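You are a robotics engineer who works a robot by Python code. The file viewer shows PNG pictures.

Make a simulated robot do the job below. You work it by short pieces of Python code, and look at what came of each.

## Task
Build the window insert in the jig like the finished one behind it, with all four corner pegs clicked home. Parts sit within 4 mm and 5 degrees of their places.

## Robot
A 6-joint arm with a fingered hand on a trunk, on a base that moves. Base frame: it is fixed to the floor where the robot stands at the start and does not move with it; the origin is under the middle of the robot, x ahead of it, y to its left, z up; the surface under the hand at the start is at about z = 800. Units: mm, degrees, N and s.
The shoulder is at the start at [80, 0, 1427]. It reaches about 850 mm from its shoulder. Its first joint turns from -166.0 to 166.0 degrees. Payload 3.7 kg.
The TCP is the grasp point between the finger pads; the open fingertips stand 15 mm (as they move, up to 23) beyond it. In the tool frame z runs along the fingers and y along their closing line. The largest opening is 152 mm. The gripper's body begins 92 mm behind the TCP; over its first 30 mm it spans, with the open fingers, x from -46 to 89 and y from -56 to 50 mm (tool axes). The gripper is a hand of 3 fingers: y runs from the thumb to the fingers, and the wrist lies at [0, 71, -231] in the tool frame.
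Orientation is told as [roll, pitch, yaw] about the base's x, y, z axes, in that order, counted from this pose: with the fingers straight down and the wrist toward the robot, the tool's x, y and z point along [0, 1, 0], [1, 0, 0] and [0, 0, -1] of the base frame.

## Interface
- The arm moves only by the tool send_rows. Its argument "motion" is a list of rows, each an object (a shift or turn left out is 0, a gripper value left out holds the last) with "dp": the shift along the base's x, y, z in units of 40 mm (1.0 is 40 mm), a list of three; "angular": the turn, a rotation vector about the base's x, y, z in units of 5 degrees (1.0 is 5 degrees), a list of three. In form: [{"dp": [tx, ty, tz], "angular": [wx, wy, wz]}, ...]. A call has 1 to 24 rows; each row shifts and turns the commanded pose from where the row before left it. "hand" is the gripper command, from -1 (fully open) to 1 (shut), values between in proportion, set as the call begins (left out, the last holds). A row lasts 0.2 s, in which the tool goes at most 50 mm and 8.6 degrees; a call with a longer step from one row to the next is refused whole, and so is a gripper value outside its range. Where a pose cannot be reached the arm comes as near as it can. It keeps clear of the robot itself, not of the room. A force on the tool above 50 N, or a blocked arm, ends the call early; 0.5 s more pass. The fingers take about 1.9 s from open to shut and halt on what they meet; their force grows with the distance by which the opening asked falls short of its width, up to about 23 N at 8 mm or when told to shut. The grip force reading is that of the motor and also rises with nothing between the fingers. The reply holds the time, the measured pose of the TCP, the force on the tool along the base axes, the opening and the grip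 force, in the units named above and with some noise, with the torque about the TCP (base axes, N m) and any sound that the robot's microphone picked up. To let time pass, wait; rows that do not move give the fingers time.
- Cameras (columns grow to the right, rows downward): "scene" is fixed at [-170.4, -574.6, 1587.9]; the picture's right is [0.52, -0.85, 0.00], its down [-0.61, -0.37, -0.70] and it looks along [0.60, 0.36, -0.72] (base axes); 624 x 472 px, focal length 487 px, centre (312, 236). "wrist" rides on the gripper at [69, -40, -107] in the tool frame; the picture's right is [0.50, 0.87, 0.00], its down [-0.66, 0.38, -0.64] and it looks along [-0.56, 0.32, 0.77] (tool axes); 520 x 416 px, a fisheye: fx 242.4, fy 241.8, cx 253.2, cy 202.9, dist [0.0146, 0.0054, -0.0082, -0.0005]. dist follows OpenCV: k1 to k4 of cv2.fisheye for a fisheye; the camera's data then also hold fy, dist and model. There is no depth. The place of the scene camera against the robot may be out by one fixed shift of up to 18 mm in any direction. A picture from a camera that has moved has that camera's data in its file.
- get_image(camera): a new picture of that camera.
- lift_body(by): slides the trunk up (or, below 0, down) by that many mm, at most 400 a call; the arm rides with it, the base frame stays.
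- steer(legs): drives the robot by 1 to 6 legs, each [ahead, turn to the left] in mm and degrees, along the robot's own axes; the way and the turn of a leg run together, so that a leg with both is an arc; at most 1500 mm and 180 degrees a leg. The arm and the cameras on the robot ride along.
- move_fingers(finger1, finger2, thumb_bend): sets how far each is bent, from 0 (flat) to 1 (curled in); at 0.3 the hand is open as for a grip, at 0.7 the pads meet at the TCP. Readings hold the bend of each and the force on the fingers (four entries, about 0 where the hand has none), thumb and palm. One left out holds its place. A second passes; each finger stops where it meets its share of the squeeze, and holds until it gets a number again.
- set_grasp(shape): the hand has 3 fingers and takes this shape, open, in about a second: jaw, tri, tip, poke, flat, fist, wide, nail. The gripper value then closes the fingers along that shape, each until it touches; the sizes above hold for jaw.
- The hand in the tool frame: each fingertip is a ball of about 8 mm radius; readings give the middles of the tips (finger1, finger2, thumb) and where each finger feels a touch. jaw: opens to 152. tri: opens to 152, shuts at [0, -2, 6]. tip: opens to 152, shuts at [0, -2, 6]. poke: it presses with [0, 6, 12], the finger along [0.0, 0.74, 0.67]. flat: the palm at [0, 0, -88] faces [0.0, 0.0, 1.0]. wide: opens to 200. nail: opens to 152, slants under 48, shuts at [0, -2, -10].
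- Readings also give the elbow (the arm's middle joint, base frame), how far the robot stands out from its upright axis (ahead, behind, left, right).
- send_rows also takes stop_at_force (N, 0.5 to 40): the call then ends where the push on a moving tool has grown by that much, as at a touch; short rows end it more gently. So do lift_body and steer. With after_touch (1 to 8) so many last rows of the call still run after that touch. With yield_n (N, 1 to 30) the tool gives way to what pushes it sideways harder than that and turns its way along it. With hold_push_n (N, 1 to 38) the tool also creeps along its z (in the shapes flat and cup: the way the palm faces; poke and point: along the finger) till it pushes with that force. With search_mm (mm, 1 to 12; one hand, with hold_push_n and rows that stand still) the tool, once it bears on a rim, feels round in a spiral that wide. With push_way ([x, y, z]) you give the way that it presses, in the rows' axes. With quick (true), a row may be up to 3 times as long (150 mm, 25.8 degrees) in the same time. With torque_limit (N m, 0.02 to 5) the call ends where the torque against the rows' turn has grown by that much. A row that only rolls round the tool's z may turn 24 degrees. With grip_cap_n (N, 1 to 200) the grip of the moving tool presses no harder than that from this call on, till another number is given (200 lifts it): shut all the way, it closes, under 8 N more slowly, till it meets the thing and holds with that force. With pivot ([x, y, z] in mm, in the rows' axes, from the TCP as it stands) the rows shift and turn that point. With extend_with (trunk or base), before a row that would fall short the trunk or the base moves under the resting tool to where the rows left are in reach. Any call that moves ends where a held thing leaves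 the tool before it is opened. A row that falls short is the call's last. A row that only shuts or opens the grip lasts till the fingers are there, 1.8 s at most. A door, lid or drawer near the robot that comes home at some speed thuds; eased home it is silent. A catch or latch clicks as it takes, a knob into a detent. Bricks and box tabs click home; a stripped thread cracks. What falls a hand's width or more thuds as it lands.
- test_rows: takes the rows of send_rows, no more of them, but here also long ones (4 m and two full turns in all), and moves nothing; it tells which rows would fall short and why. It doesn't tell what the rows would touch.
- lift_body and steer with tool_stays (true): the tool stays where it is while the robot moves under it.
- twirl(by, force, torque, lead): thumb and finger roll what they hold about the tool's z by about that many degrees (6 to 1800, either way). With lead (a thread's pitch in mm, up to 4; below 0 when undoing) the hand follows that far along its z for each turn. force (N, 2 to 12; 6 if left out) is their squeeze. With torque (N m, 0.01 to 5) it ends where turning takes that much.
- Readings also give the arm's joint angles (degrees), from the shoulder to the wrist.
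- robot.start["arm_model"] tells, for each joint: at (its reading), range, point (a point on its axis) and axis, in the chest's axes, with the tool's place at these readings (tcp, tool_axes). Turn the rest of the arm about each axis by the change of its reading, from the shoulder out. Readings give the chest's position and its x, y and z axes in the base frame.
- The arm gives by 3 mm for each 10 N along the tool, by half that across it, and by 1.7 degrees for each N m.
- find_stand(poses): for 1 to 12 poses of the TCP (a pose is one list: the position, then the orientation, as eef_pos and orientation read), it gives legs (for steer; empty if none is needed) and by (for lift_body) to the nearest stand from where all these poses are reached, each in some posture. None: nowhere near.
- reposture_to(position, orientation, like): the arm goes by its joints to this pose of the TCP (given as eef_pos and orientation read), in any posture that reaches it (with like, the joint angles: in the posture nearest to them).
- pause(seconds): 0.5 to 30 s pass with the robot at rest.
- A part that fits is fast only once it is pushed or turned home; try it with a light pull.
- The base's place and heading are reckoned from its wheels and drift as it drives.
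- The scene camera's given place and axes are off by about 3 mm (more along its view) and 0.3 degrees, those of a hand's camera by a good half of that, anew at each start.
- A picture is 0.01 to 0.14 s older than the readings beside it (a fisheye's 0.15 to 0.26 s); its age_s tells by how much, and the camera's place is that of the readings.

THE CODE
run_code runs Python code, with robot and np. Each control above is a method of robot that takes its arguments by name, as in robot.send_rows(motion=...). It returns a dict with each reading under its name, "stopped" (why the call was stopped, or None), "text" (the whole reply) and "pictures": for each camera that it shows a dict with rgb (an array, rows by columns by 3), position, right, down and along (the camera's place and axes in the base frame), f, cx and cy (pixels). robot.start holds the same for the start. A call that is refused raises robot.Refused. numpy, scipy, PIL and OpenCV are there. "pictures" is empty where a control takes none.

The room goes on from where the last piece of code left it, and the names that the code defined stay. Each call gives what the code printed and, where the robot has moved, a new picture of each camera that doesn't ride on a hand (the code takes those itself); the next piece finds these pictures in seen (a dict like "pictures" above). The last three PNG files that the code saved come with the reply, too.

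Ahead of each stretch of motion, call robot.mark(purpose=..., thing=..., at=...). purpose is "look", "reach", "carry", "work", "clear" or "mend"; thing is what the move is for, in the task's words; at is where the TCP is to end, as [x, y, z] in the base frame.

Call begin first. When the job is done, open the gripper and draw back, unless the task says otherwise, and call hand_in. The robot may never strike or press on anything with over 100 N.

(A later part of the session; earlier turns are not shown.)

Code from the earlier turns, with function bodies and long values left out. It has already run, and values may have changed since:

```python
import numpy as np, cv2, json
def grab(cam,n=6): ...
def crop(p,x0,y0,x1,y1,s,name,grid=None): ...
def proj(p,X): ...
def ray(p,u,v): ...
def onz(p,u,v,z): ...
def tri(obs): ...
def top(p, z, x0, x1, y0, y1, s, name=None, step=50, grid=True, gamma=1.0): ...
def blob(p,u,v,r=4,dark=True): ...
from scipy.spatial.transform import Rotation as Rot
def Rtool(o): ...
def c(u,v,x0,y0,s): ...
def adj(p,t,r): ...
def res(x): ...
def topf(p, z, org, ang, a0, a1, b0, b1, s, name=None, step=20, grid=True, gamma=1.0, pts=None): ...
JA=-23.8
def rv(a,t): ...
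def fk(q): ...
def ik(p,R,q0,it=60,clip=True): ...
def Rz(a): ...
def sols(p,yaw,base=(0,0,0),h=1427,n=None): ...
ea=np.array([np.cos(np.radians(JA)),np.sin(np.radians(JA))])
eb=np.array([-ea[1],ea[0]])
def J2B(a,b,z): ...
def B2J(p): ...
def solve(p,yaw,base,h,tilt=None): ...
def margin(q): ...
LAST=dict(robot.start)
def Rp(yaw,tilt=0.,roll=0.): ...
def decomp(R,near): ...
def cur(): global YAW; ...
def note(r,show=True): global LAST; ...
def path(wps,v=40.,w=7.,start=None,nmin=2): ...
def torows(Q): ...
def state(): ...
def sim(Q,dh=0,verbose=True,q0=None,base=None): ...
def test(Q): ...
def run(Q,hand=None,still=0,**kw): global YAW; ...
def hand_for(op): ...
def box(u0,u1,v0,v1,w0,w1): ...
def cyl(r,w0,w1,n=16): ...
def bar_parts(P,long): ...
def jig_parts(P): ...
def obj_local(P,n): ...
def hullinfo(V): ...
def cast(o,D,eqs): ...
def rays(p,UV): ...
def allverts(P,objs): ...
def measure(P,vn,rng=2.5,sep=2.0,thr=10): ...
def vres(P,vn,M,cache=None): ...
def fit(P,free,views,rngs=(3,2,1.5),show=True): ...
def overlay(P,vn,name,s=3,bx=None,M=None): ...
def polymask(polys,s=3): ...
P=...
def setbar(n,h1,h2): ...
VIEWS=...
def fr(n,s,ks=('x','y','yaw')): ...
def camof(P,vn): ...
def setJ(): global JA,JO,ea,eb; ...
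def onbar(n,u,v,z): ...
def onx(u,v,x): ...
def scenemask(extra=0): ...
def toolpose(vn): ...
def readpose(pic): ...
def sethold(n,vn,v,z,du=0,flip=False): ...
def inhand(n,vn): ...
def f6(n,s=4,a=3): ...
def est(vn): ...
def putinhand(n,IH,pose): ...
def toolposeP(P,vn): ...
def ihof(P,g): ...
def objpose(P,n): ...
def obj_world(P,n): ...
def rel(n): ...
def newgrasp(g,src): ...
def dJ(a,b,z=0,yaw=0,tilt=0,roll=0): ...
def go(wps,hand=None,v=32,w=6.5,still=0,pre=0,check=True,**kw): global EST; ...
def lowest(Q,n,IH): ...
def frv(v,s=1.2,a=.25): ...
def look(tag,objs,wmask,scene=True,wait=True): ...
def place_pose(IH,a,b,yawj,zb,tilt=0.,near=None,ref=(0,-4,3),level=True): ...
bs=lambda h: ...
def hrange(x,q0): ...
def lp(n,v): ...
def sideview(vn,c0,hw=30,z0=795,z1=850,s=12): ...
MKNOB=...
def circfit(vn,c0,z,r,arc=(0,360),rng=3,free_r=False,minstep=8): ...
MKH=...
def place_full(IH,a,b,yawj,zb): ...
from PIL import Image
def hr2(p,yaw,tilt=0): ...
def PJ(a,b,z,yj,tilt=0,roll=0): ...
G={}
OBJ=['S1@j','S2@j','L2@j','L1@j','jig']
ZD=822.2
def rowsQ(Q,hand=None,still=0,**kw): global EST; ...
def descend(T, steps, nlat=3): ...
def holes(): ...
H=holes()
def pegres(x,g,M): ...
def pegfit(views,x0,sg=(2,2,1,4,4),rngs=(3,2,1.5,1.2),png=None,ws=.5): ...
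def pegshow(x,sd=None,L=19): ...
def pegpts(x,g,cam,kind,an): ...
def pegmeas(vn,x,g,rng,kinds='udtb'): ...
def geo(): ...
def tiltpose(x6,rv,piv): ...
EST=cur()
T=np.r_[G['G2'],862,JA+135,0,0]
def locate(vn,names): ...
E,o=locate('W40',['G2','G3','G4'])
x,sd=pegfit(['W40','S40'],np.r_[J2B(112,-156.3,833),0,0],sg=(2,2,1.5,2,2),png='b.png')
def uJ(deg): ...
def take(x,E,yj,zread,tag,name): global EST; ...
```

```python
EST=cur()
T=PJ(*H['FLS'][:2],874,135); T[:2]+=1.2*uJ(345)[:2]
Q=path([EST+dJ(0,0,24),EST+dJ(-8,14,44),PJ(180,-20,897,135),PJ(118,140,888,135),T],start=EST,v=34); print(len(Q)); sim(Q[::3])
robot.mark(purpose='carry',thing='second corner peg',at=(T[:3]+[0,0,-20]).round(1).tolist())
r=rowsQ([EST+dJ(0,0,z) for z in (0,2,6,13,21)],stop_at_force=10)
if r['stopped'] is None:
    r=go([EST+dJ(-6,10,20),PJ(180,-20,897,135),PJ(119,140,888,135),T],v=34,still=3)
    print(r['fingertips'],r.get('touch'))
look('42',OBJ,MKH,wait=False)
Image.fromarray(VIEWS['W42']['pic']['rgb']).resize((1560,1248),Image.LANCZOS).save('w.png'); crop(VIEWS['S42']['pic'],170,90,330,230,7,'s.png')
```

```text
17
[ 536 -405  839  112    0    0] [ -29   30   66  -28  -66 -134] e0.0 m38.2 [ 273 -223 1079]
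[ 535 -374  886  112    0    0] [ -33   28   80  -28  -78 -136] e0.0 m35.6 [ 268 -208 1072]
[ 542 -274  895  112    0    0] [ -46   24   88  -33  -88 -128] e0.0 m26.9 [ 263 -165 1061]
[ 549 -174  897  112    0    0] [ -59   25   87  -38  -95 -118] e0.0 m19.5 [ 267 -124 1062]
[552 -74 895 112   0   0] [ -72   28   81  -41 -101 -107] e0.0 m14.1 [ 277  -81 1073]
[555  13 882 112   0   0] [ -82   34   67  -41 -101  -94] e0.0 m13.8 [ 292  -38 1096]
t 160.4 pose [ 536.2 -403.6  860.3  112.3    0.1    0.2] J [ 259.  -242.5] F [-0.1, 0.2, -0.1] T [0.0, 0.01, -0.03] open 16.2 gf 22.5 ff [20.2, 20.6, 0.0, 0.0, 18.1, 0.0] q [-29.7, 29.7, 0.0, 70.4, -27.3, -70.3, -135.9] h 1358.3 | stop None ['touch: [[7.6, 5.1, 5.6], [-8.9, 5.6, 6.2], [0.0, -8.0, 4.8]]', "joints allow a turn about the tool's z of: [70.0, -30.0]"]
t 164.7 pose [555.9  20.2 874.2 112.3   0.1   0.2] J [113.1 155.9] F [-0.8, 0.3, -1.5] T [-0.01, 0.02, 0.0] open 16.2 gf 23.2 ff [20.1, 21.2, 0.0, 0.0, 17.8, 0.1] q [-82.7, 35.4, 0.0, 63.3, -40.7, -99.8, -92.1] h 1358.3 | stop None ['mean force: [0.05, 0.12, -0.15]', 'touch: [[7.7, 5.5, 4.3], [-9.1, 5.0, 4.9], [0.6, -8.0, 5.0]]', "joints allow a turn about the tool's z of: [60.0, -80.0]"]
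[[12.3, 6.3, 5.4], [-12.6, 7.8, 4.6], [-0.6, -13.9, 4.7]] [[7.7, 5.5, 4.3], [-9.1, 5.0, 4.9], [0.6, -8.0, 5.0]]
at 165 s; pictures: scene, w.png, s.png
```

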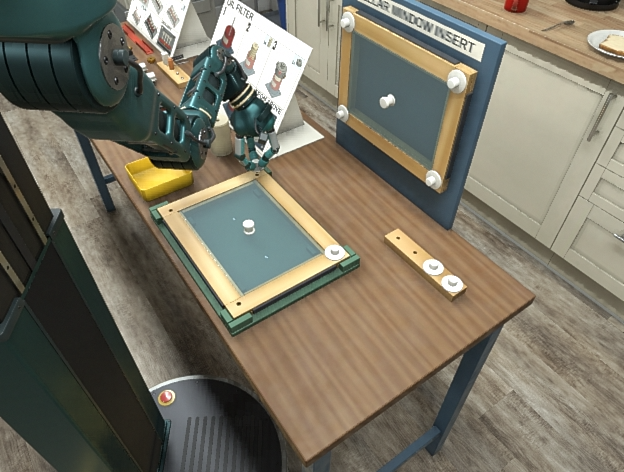

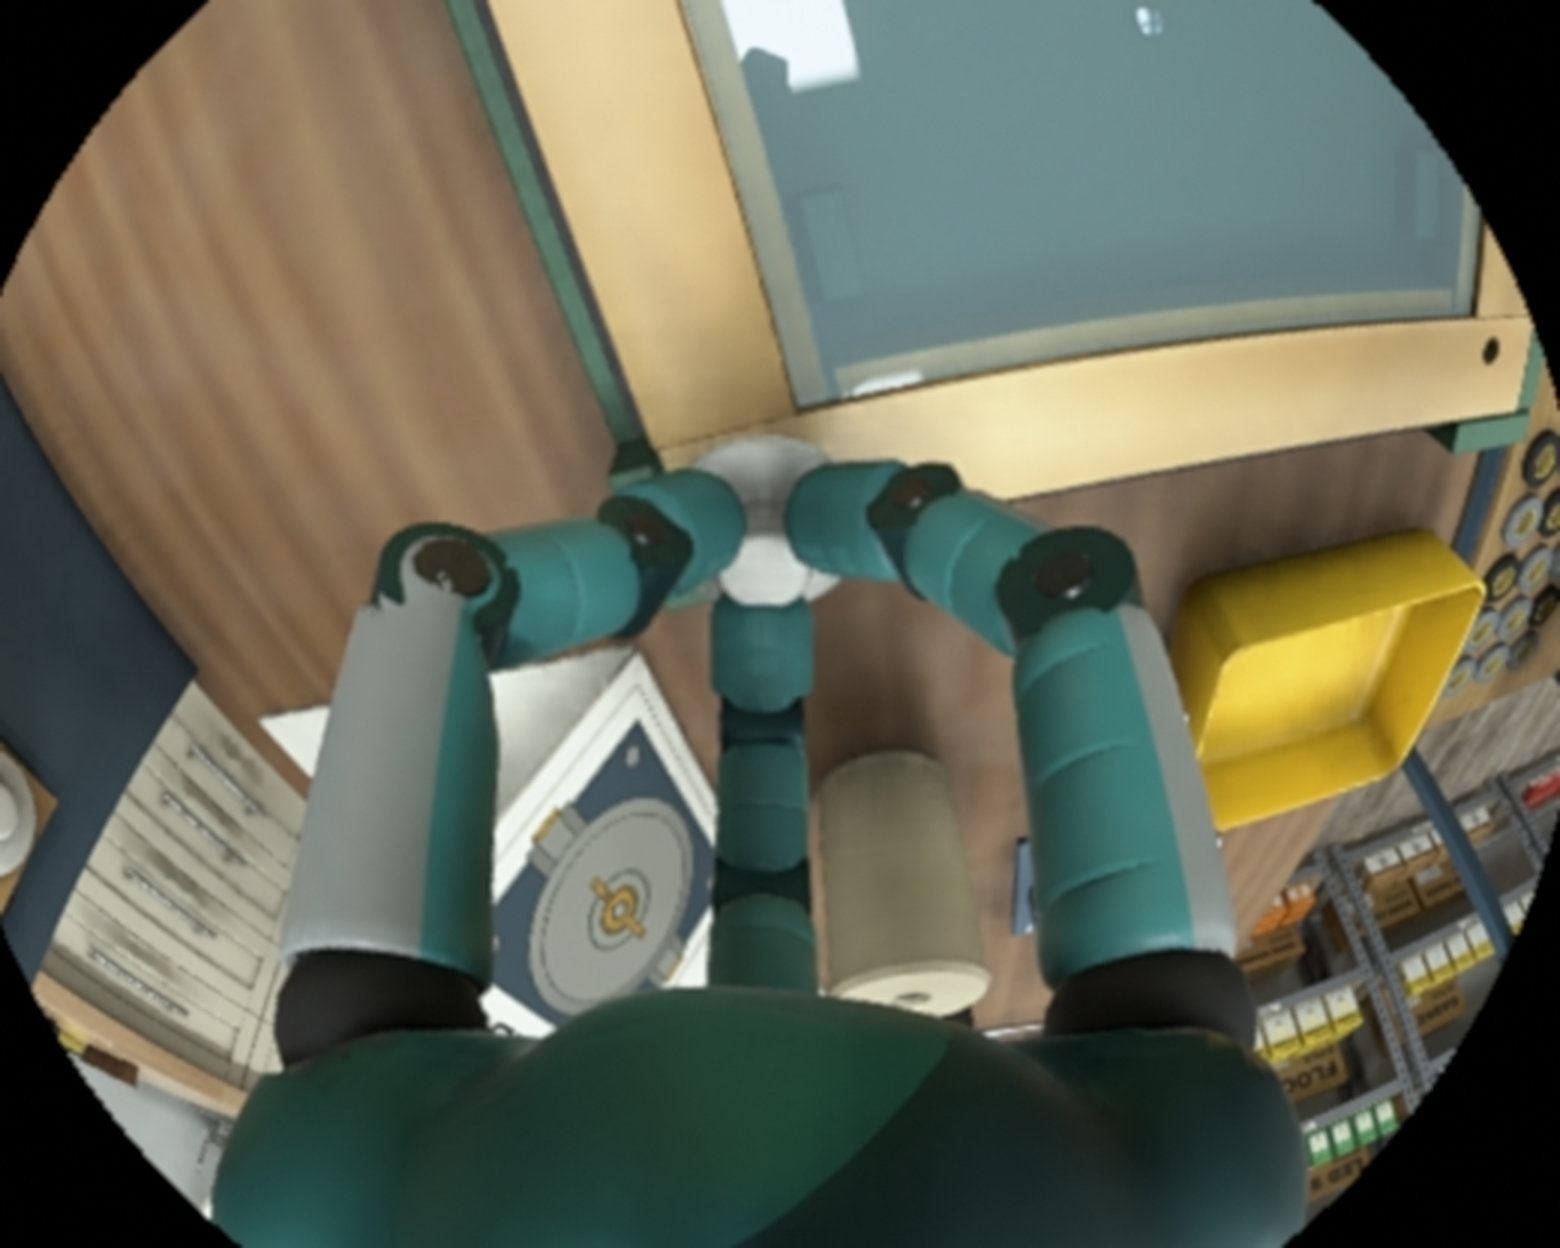

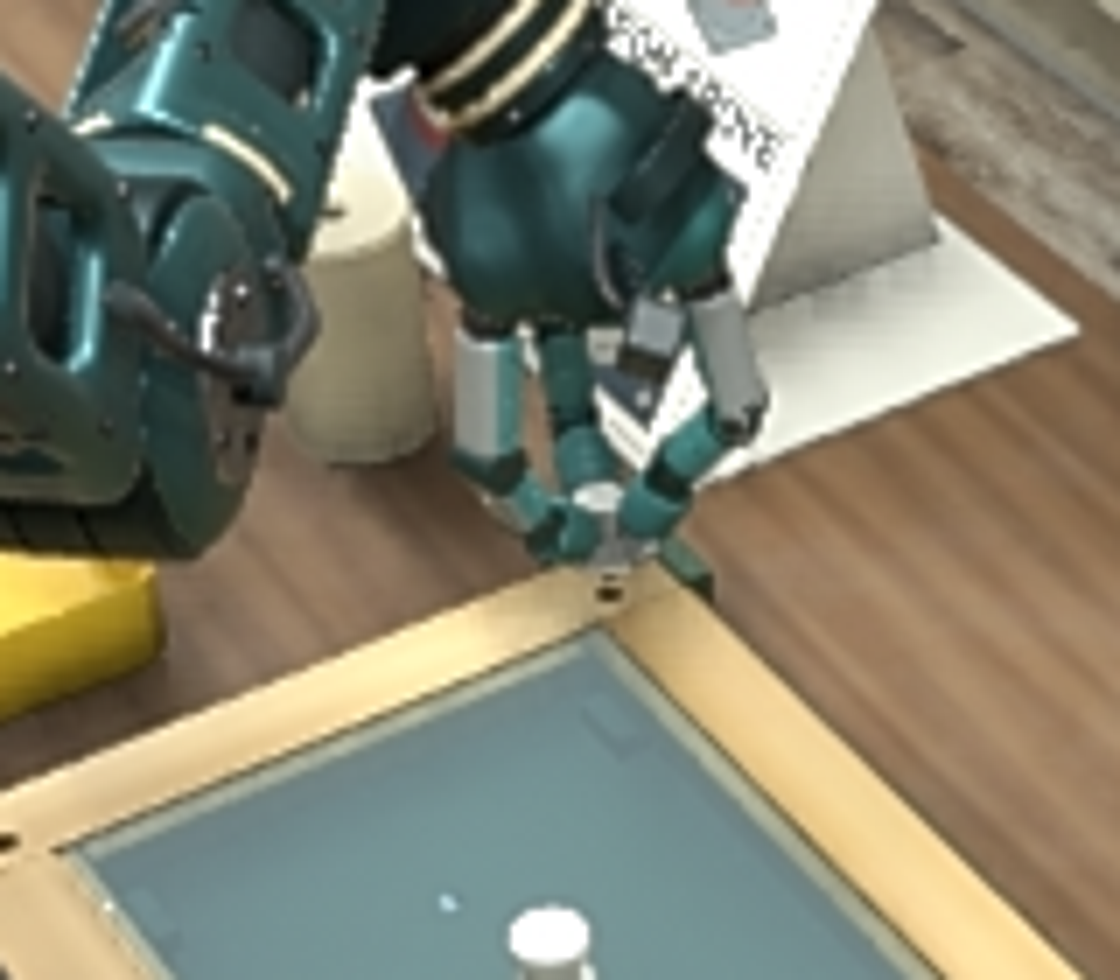

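```python
def aim(tag,extra=()):
    v='W'+tag
    for w in ('W'+tag,'S'+tag): VIEWS[w]['objs']=OBJ
    Ms=fit(P,{**frv(v,1.5,.3),**fr('S1@j',.4),**fr('L1@j',.4),**fr('S2@j',.4),**fr('L2@j',.4)},[v,'S'+tag,*extra],rngs=(3,2,1.5,1.2))
    E=est(v); print('tool',E.round(2),B2J(E[:3]).round(2),'read',cur().round(1)); H=holes(); print({k:x[:2].round(2).tolist() for k,x in H.items()})
    x,sd=pegfit([v],np.r_[E[:2],E[2]-15.3,0,0],sg=(2,2,.1,3,3),png='b.png'); pegshow(x,sd,L=16)
    overlay(P,v,'w.png',3,None,Ms[v]); return E,x,H
E=est('W35'); x,sd=pegfit(['W35'],np.r_[E[:2],E[2]-15.3,0,0],sg=(2,2,.1,3,3)); print('ref peg 1',B2J(E[:3]).round(2)); pegshow(x,sd,L=16)
E=est('W37'); x,sd=pegfit(['W37'],np.r_[E[:2],E[2]-15.3,0,0],sg=(2,2,.1,3,3)); print('ref peg 1 home',B2J(E[:3]).round(2)); pegshow(x,sd,L=16)
E,x,H=aim('42',['W40'])
```

```text
ref peg 1 [ 111.03 -156.22]
disc J [ 111.75 -156.6 ] z 864.91 tilt [-0.8  2.4] tip J [ 111.21 -157.05] sd [0.09 0.08 0.1  0.33 0.39]
ref peg 1 home [ 112.29 -156.27]
disc J [ 112.25 -155.99] z 833.23 tilt [-0.2  0.9] tip J [ 112.04 -156.14] sd [0.09 0.08 0.1  0.35 0.4 ]
{'W42': (267, 1, 0.14), 'S42': (311, 4, 0.07), 'W40': (244, 0, 0.14)}
W42.x=-0.15(0.75), W42.y=-0.89(0.68), W42.z=-1.33(0.62), W42.rx=-0.21(0.23), W42.ry=-0.08(0.19), W42.rz=-0.11(0.11), S1@j.x=-0.03(0.29), S1@j.y=157.20(0.24), S1@j.yaw=180.01(0.10), L1@j.x=112.80(0.21), L1@j.y=-0.03(0.39), L1@j.yaw=90.01(0.09), S2@j.x=-0.08(0.31), S2@j.y=-156.20(0.15), S2@j.yaw=-0.04(0.09), L2@j.x=-112.04(0.26), L2@j.y=1.03(0.40), L2@j.yaw=-90.00(0.11)
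tool [556.21  20.6  873.64 112.28   0.25   0.21] [113.22 156.36] read [555.9  20.2 874.2 112.3   0.1   0.2]
{'FLS': [111.65, 157.21], 'NLS': [-111.71, 157.18], 'NRS': [-111.76, -156.12], 'FRS': [111.6, -156.29], 'FRL': [112.83, -156.52], 'FLL': [112.78, 156.47], 'NLL': [-112.05, 157.53], 'NRL': [-112.04, -155.46]}
disc J [112.65 157.16] z 858.39 tilt [-0.1 -2.1] tip J [113.19 157.35] sd [0.1  0.08 0.1  0.31 0.6 ]
at 165 s; pictures: b.png, w.png
```

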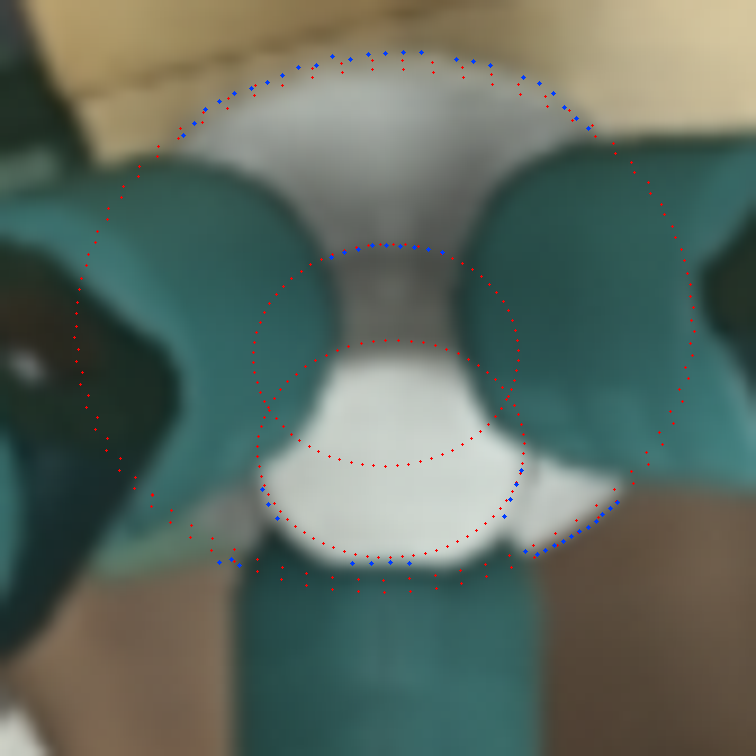

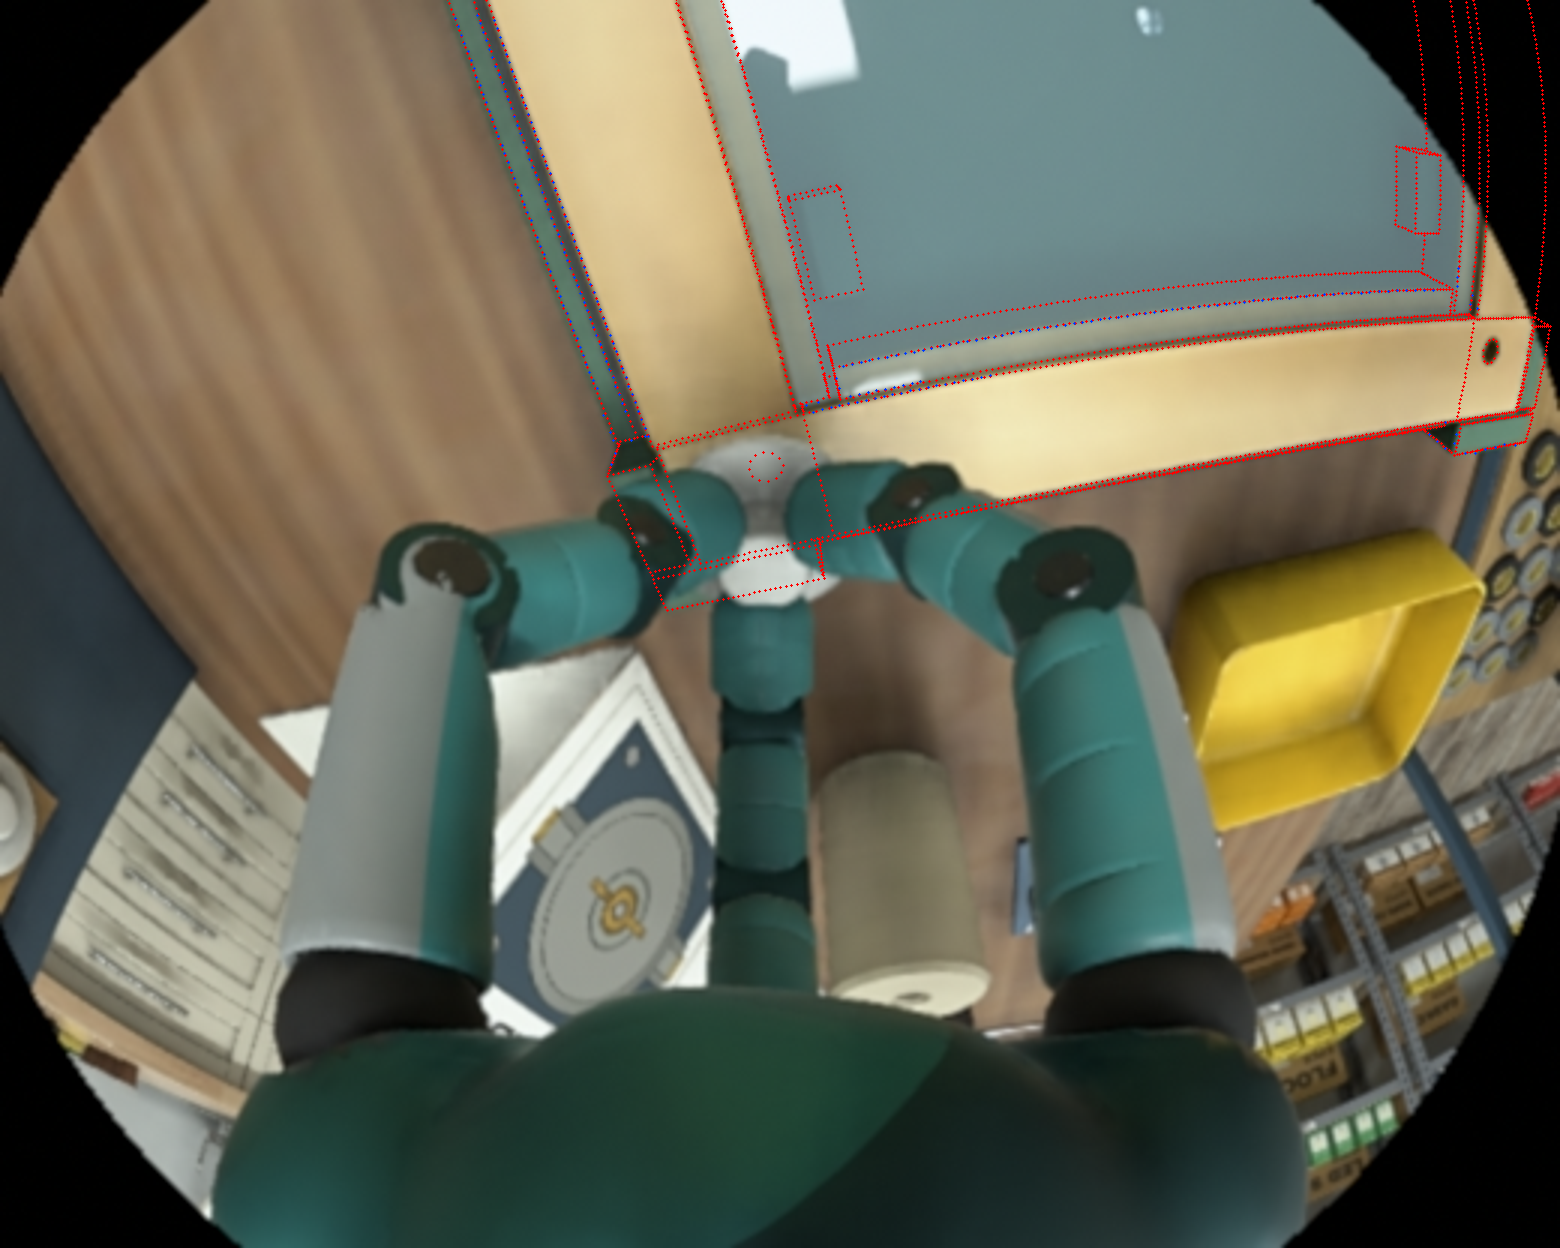

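```python
def insert(E,x,hole,name,ktilt=.5):
    global EST
    EST=E.copy(); rv=-ktilt*x[3:5]; T=tiltpose(EST,rv,x[:3])
    R=Rot.from_rotvec(np.r_[(1-ktilt)*x[3:5]*.5,0],degrees=True).as_matrix(); tip=x[:3]+R@[0,0,-16]
    T[:2]+=J2B(*hole,0)[:2]-tip[:2]; T[2]=851
    Q=descend(T,[2.5,3,2.5,1.5,1.5,1.5,2,2,2,2,1.5,1.5,1],nlat=3); print(Q[[0,3,-1]].round(2))
    robot.mark(purpose='carry',thing=name,at=T[:3].round(1).tolist())
    r=rowsQ(Q,still=2,stop_at_force=6); print(r['fingertips'],r.get('touch'))
    return r['eef_pos'][2]<857.5
def press(name,F=20):
    global EST
    robot.mark(purpose='work',thing=name,at=(cur()[:3]+[0,0,-5]).round(1).tolist())
    r=note(robot.send_rows(motion=[{'dp':[0,0,0]}]*7,hold_push_n=F)); EST=cur()
    return 'snap' in r['text'] or 'click' in r['text']
def pull():
    F=LAST['ft_force'][2]; d=.52*F+2.3
    r=rowsQ([EST+dJ(0,0,d*u) for u in (0,.2,.5,.75,.9,1)],still=4); return r
if insert(E,x,(112.1,156.9),'second corner peg'):
    if press('second corner peg'):
        look('43',OBJ,MKH,wait=False); pull()
look('44',OBJ,MKH,wait=False)
crop(VIEWS['W44']['pic'],150,80,360,260,6,'w.png')
if 'S43' in VIEWS:
    a=VIEWS['S43']['pic']['rgb'].astype(int); b=VIEWS['S44']['pic']['rgb'].astype(int)
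    Image.fromarray(np.clip(128+2*(b-a),0,255).astype(np.uint8)).crop((140,130,400,350)).resize((1040,880),Image.BICUBIC).save('d.png')
```

```text
[[556.21  20.6  873.64 112.28   0.25   0.21]
 [555.74  20.57 867.5  112.28  -0.2    1.13]
 [555.74  20.57 851.   112.28  -0.2    1.13]]
t 167.8 pose [556.2  20.3 855.5 112.3  -0.3   0.6] J [113.3 156.1] F [0.4, 0.8, 0.6] T [0.02, 0.0, 0.0] open 16.3 gf 23.2 ff [20.3, 22.6, 0.0, 0.0, 18.1, 0.0] q [-82.4, 35.8, 0.0, 58.4, -39.8, -96.6, -89.6] h 1358.2 | stop stopped in row 13: the force on the tool changed by as much as was asked; the commanded pose now lies on the row's line, as far along as the tool got ['touch: [[6.9, 5.1, 4.0], [-8.9, 4.9, 5.4], [0.6, -7.9, 5.2]]', "joints allow a turn about the tool's z of: [40.0, -80.0]", "stopped in row 13: the force on the tool changed by as much as was asked; the commanded pose now lies on the row's line, as far along as the tool got"]
[[12.3, 6.3, 5.4], [-13.0, 6.8, 4.6], [-0.6, -13.9, 4.7]] [[6.9, 5.1, 4.0], [-8.9, 4.9, 5.4], [0.6, -7.9, 5.2]]
t 169.3 pose [557.3  20.5 850.1 112.3   0.    0.5] J [114.3 156.7] F [-1.5, -1.1, 19.8] T [0.06, 0.04, -0.02] open 16.7 gf 22.8 ff [28.7, 29.1, 0.0, 0.0, 24.3, 0.1] q [-82.4, 36.6, 0.0, 55.2, -39.8, -94.9, -88.1] h 1357.7 | stop None ['mean force: [-0.75, 0.03, 13.01]', 'touch: [[8.4, 6.3, 6.9], [-9.8, 4.4, 7.5], [0.2, -8.3, 5.7]]', "joints allow a turn about the tool's z of: [30.0, -80.0]", 'heard: snap']
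t 171.2 pose [556.2  20.8 851.6 112.4  -0.1   1. ] J [113.1 156.5] F [2.4, -0.2, -1.7] T [0.04, -0.08, -0.03] open 16.8 gf 23.2 ff [19.7, 24.5, 0.1, 0.0, 19.5, 0.0] q [-82.5, 36.0, 0.0, 57.3, -39.9, -96.2, -89.2] h 1358.9 | stop None ['mean force: [2.24, -0.53, -2.8]', 'touch: [[6.8, 5.2, 4.5], [-8.6, 5.0, 4.8], [0.1, -8.0, 4.8]]', "joints allow a turn about the tool's z of: [40.0, -80.0]"]
at 171 s; pictures: scene, w.png, d.png
```

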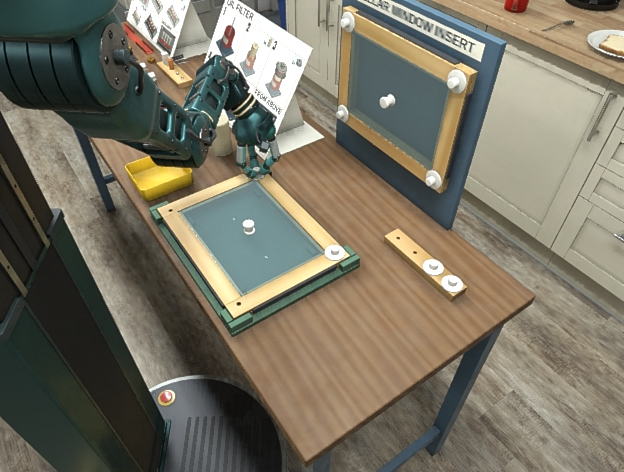

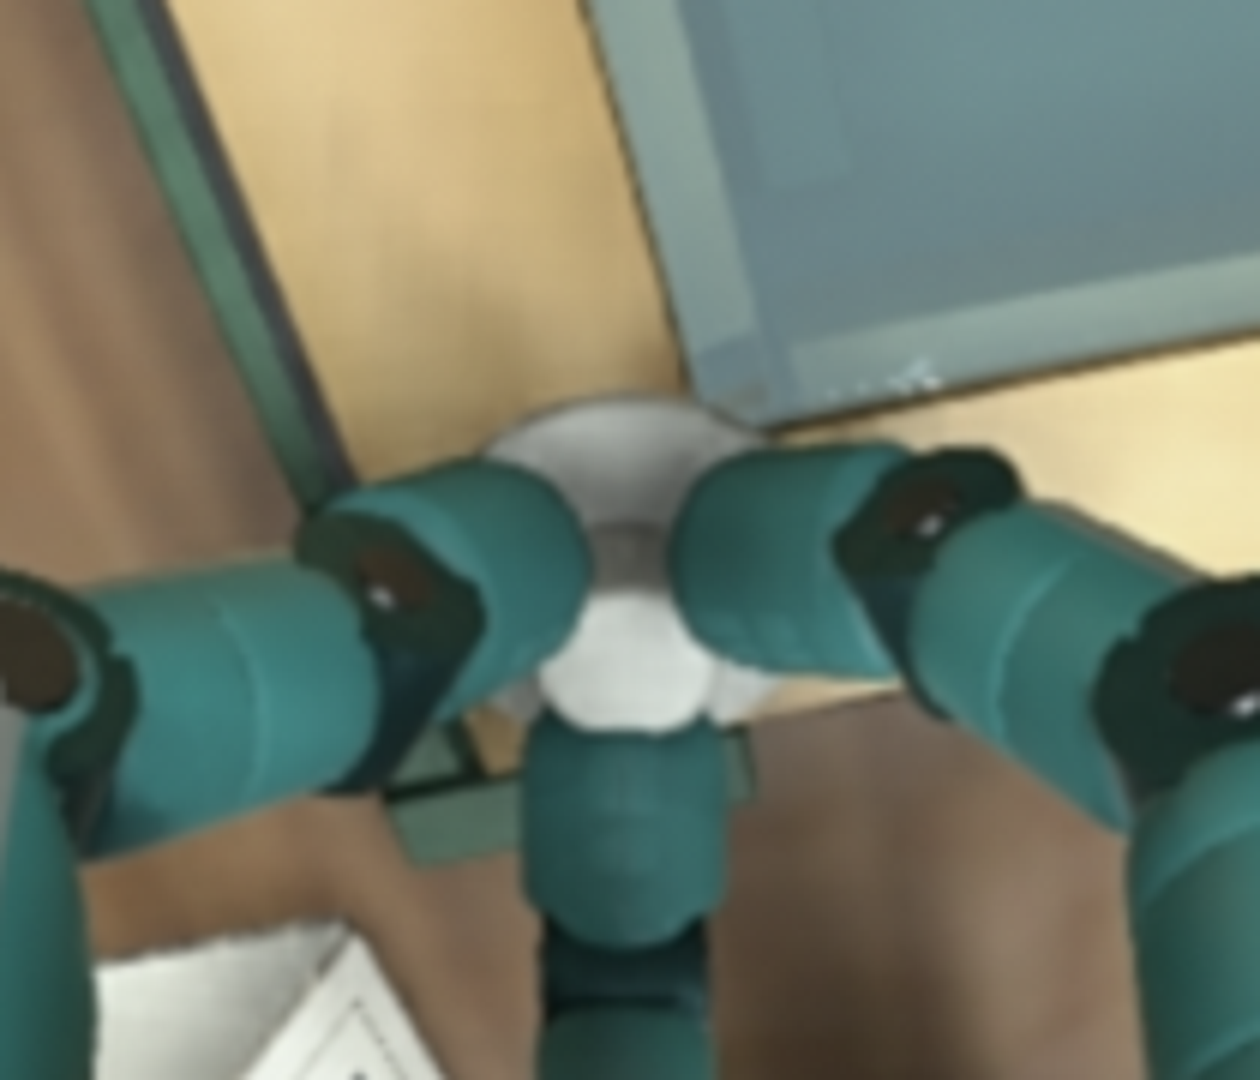

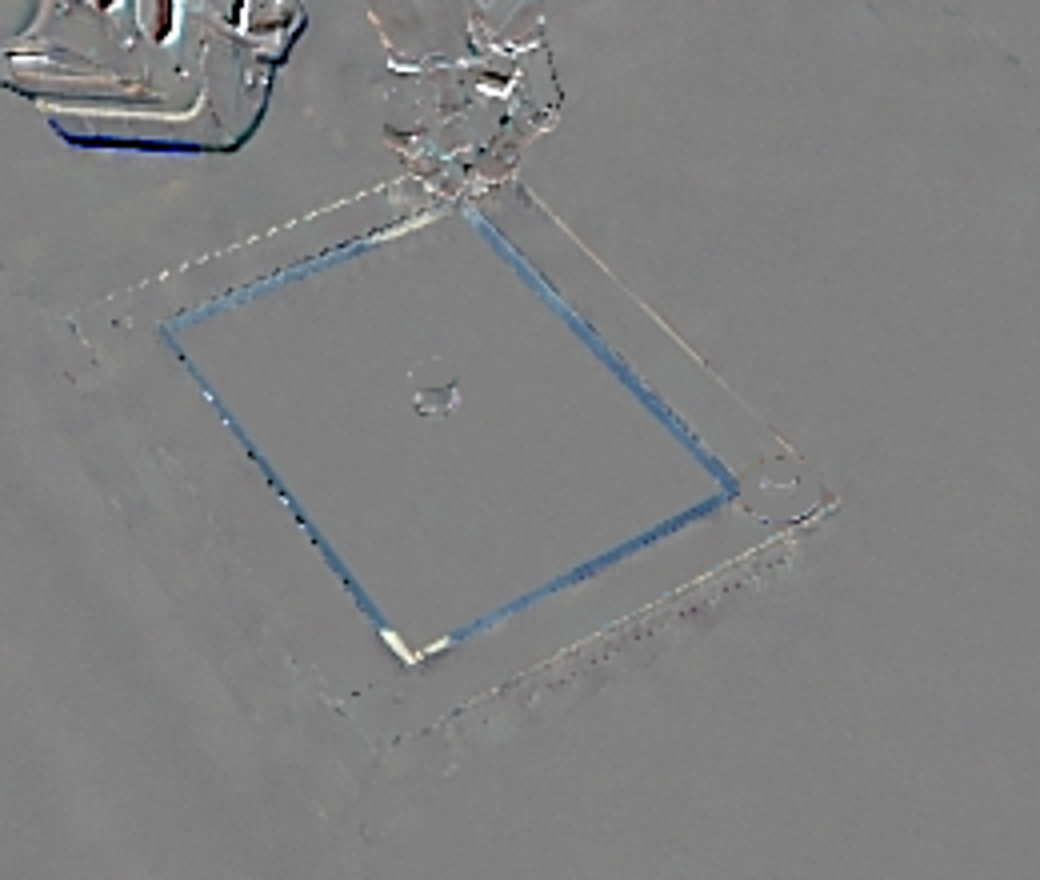

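```python
def release(name):
    global EST
    robot.mark(purpose='clear',thing=name,at=(cur()[:3]+[0,0,30]).round(1).tolist())
    rowsQ([EST,EST+dJ(0,0,-1.1),EST+dJ(0,0,-2.0)],still=1)
    note(robot.send_rows(motion=[{'dp':[0,0,0]}]*2,hand=hand_for(26))); EST=cur()
# check the later carry first
Qc=path([PJ(245,-280,885,141),PJ(70,-70,897,158),PJ(-100,143,886,175),PJ(-111.7,157.3,872,176)],start=np.r_[G['G3'],860,JA+140,0,0],v=34,w=6.5); print(len(Qc)); sim(Qc[::2],q0=np.array([-22,30,66,-25,-66,-140.]))
release('second corner peg')
T=np.r_[G['G3']+1.0*uJ(350)[:2],860,JA+140,0,0]
robot.mark(purpose='reach',thing='third corner peg',at=np.r_[G['G3'],838].round(1).tolist())
r=go([EST+dJ(0,0,14),EST+dJ(8,-22,32),PJ(190,-70,888,138),PJ(252,-272,876,140),T],v=36,still=3)
look('45',OBJ,MKNOB|MKH,wait=False)
Image.fromarray(VIEWS['W45']['pic']['rgb']).resize((1560,1248),Image.LANCZOS).save('w.png')
print(LAST['fingertips'])
E,o=locate('W45',['G3','G4'])
```

```text
21
[ 516 -450  860  117    0    0] [ -23   30   70  -21  -65 -147] e0.0 m24.7 [ 262 -244 1080]
[ 508 -432  885  118    0    0] [ -24   27   80  -20  -73 -150] e0.0 m22.1 [ 253 -233 1071]
[ 487 -368  892  122    0    0] [ -30   19   96  -20  -80 -151] e0.0 m21.2 [ 222 -198 1046]
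[ 468 -305  895  126    0    0] [ -37   12  107  -22  -84 -150] e0.0 m22.3 [ 192 -169 1032]
[ 449 -240  897  131    0    0] [ -46    6  115  -24  -88 -147] e0.0 m25.4 [ 163 -147 1023]
[ 430 -176  897  135    0    0] [ -58    2  120  -28  -92 -142] e0.0 m23.1 [ 140 -134 1019]
[ 412 -112  897  139    0    0] [ -70    0  123  -32  -96 -135] e0.0 m19.1 [ 126 -127 1017]
[393 -47 895 143   0   0] [ -84    0  122  -36 -100 -129] e0.0 m15.0 [ 125 -119 1018]
[375  17 892 148   0   0] [ -96    2  118  -39 -103 -122] e0.0 m11.6 [ 132 -104 1019]
[357  81 887 152   0   0] [-107    7  112  -41 -105 -116] e0.0 m9.7 [ 141  -78 1024]
[349 109 872 153   0   0] [-111    8  106  -41 -104 -112] e0.0 m11.3 [ 142  -67 1026]
t 171.9 pose [555.9  20.3 849.5 112.3  -0.1   1.1] J [113. 156.] F [0.1, -0.5, 0.8] T [0.02, -0.06, 0.0] open 16.8 gf 23.5 ff [20.5, 24.9, 0.0, 0.1, 19.7, 0.0] q [-82.4, 36.2, 0.0, 56.5, -39.8, -95.8, -88.9] h 1358.9 | stop None ['touch: [[7.0, 5.1, 4.8], [-8.6, 5.4, 6.3], [0.0, -7.8, 5.2]]', "joints allow a turn about the tool's z of: [40.0, -80.0]"]
t 173.1 pose [555.8  20.4 850.  112.3  -0.1   1.1] J [112.9 156. ] F [-0.6, 0.3, -0.1] T [0.01, 0.0, 0.0] open 24.6 gf 0.0 ff [0.1, 0.3, 0.0, 0.0, 0.0, 0.1] q [-82.4, 36.3, 0.0, 56.4, -39.8, -95.8, -88.9] h 1359.1 | stop None ['mean force: [-0.06, -0.25, -0.06]', "joints allow a turn about the tool's z of: [40.0, -80.0]"]
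t 177.0 pose [ 516.6 -451.1  861.8  117.3   -0.4   -0.2] J [ 259.3 -293.9] F [-0.2, 0.8, -0.7] T [0.01, -0.02, 0.02] open 26.5 gf 0.0 ff [0.0, 0.1, 0.1, 0.1, 0.0, 0.0] q [-22.6, 30.4, 0.0, 69.3, -20.2, -65.4, -147.5] h 1359.1 | stop None ['mean force: [0.24, -0.18, 0.28]', "joints allow a turn about the tool's z of: [70.0, -20.0]"]
[[17.4, 10.9, 5.9], [-18.3, 9.9, 5.5], [0.8, -21.0, 6.3]]
{'W45': (176, 0, 0.16)}
W45.x=0.09(1.32), W45.y=-0.00(0.97), W45.z=-0.09(0.99), W45.rx=-0.02(0.14), W45.ry=0.04(0.16), W45.rz=-0.14(0.15)
tool [ 517.06 -451.51  861.25  117.15   -0.38   -0.3 ] [ 259.87 -294.1 ] read [ 516.6 -451.1  861.8  117.3   -0.4   -0.2]
G3 disc J [ 259.61 -294.05] z 822.39 tilt [-0.1  0.2] tip J [ 259.55 -294.1 ] sd None
   free z disc J [ 259.37 -295.19] z 824.76 tilt [-0.6  0.5] tip J [ 259.3  -295.45] sd None
G4 disc J [ 259.38 -346.31] z 822.91 tilt [-0.  -0.6] tip J [ 259.56 -346.23] sd None
   free z disc J [ 259.29 -346.54] z 824.14 tilt [-0.2 -0.6] tip J [ 259.5  -346.53] sd None
at 177 s; pictures: scene, w.png, a.png
```

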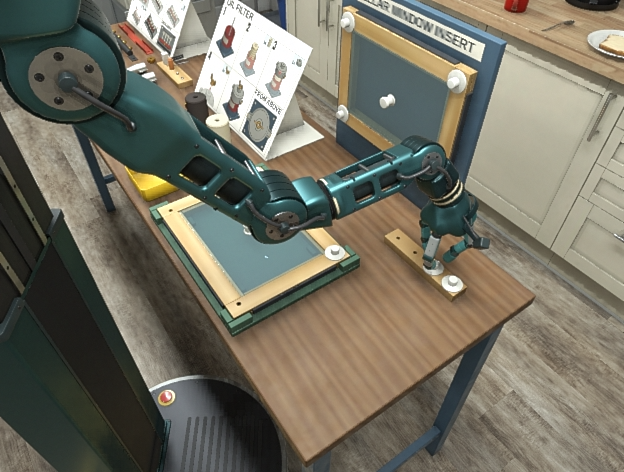

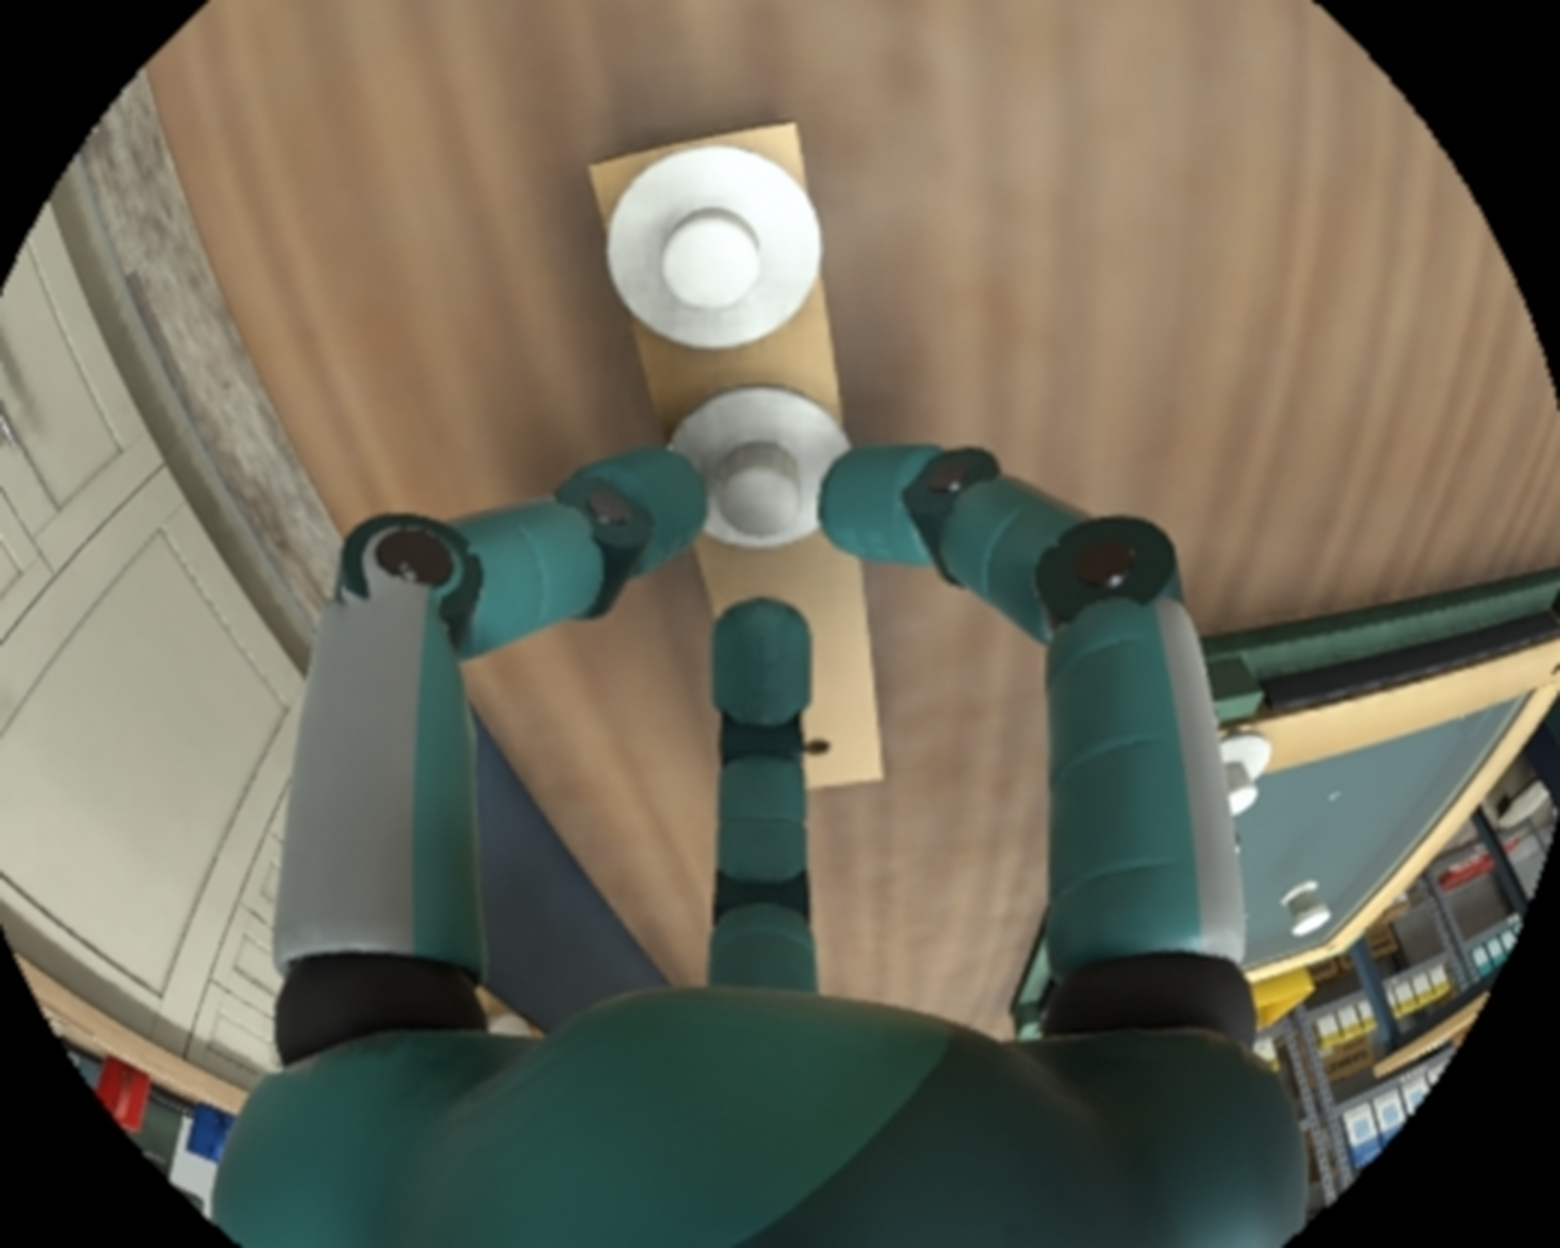

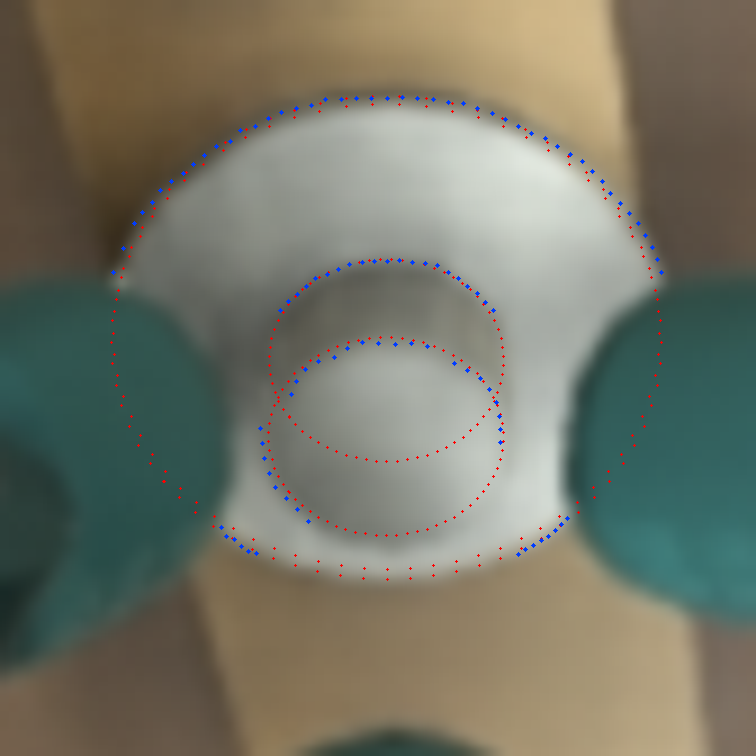

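```python
x=np.r_[J2B(259.45,-294.6,823.7),0,0]
take(x,E,140,860.3,'46','third corner peg')
```

```text
t 180.4 pose [ 516.4 -451.5  838.3  117.4    0.2    0.3] J [ 259.3 -294.3] F [0.2, -1.0, 0.2] T [0.02, 0.01, -0.03] open 21.1 gf 0.0 ff [0.1, 0.1, 0.0, 0.0, 0.7, 0.0] q [-22.9, 30.1, 0.0, 65.2, -21.8, -61.1, -145.4] h 1359.1 | stop stopped in row 12: the force on the tool changed by as much as was asked; the commanded pose now lies on the row's line, as far along as the tool got ['mean force: [-0.24, -0.18, 2.32]', 'touch: [-, -, [-3.1, -21.2, 15.9]]', "joints allow a turn about the tool's z of: [60.0, -20.0]", "stopped in row 12: the force on the tool changed by as much as was asked; the commanded pose now lies on the row's line, as far along as the tool got"]
[[17.1, 10.1, 5.4], [-16.3, 9.0, 5.4], [0.2, -19.2, 6.6]] [None, None, [-3.1, -21.2, 15.9]]
t 181.6 pose [ 516.7 -450.7  839.   117.4    0.2    0.3] J [ 259.2 -293.5] F [-0.4, 0.1, -0.1] T [0.0, 0.04, 0.01] open 14.7 gf 19.2 ff [14.2, 14.9, 0.1, 0.0, 16.5, 0.0] q [-22.9, 30.1, 0.0, 65.1, -21.8, -61.0, -145.3] h 1359.1 | stop None ['mean force: [0.06, -0.52, 0.64]', 'touch: [[7.0, 5.2, 4.7], [-8.3, 5.3, 5.4], [-0.2, -8.6, 5.8]]', "joints allow a turn about the tool's z of: [60.0, -20.0]"]
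[[12.1, 7.5, 6.0], [-12.9, 7.1, 5.3], [-0.1, -13.0, 6.3]] [[7.0, 5.2, 4.7], [-8.3, 5.3, 5.4], [-0.2, -8.6, 5.8]]
at 182 s; pictures: scene, w.png
```

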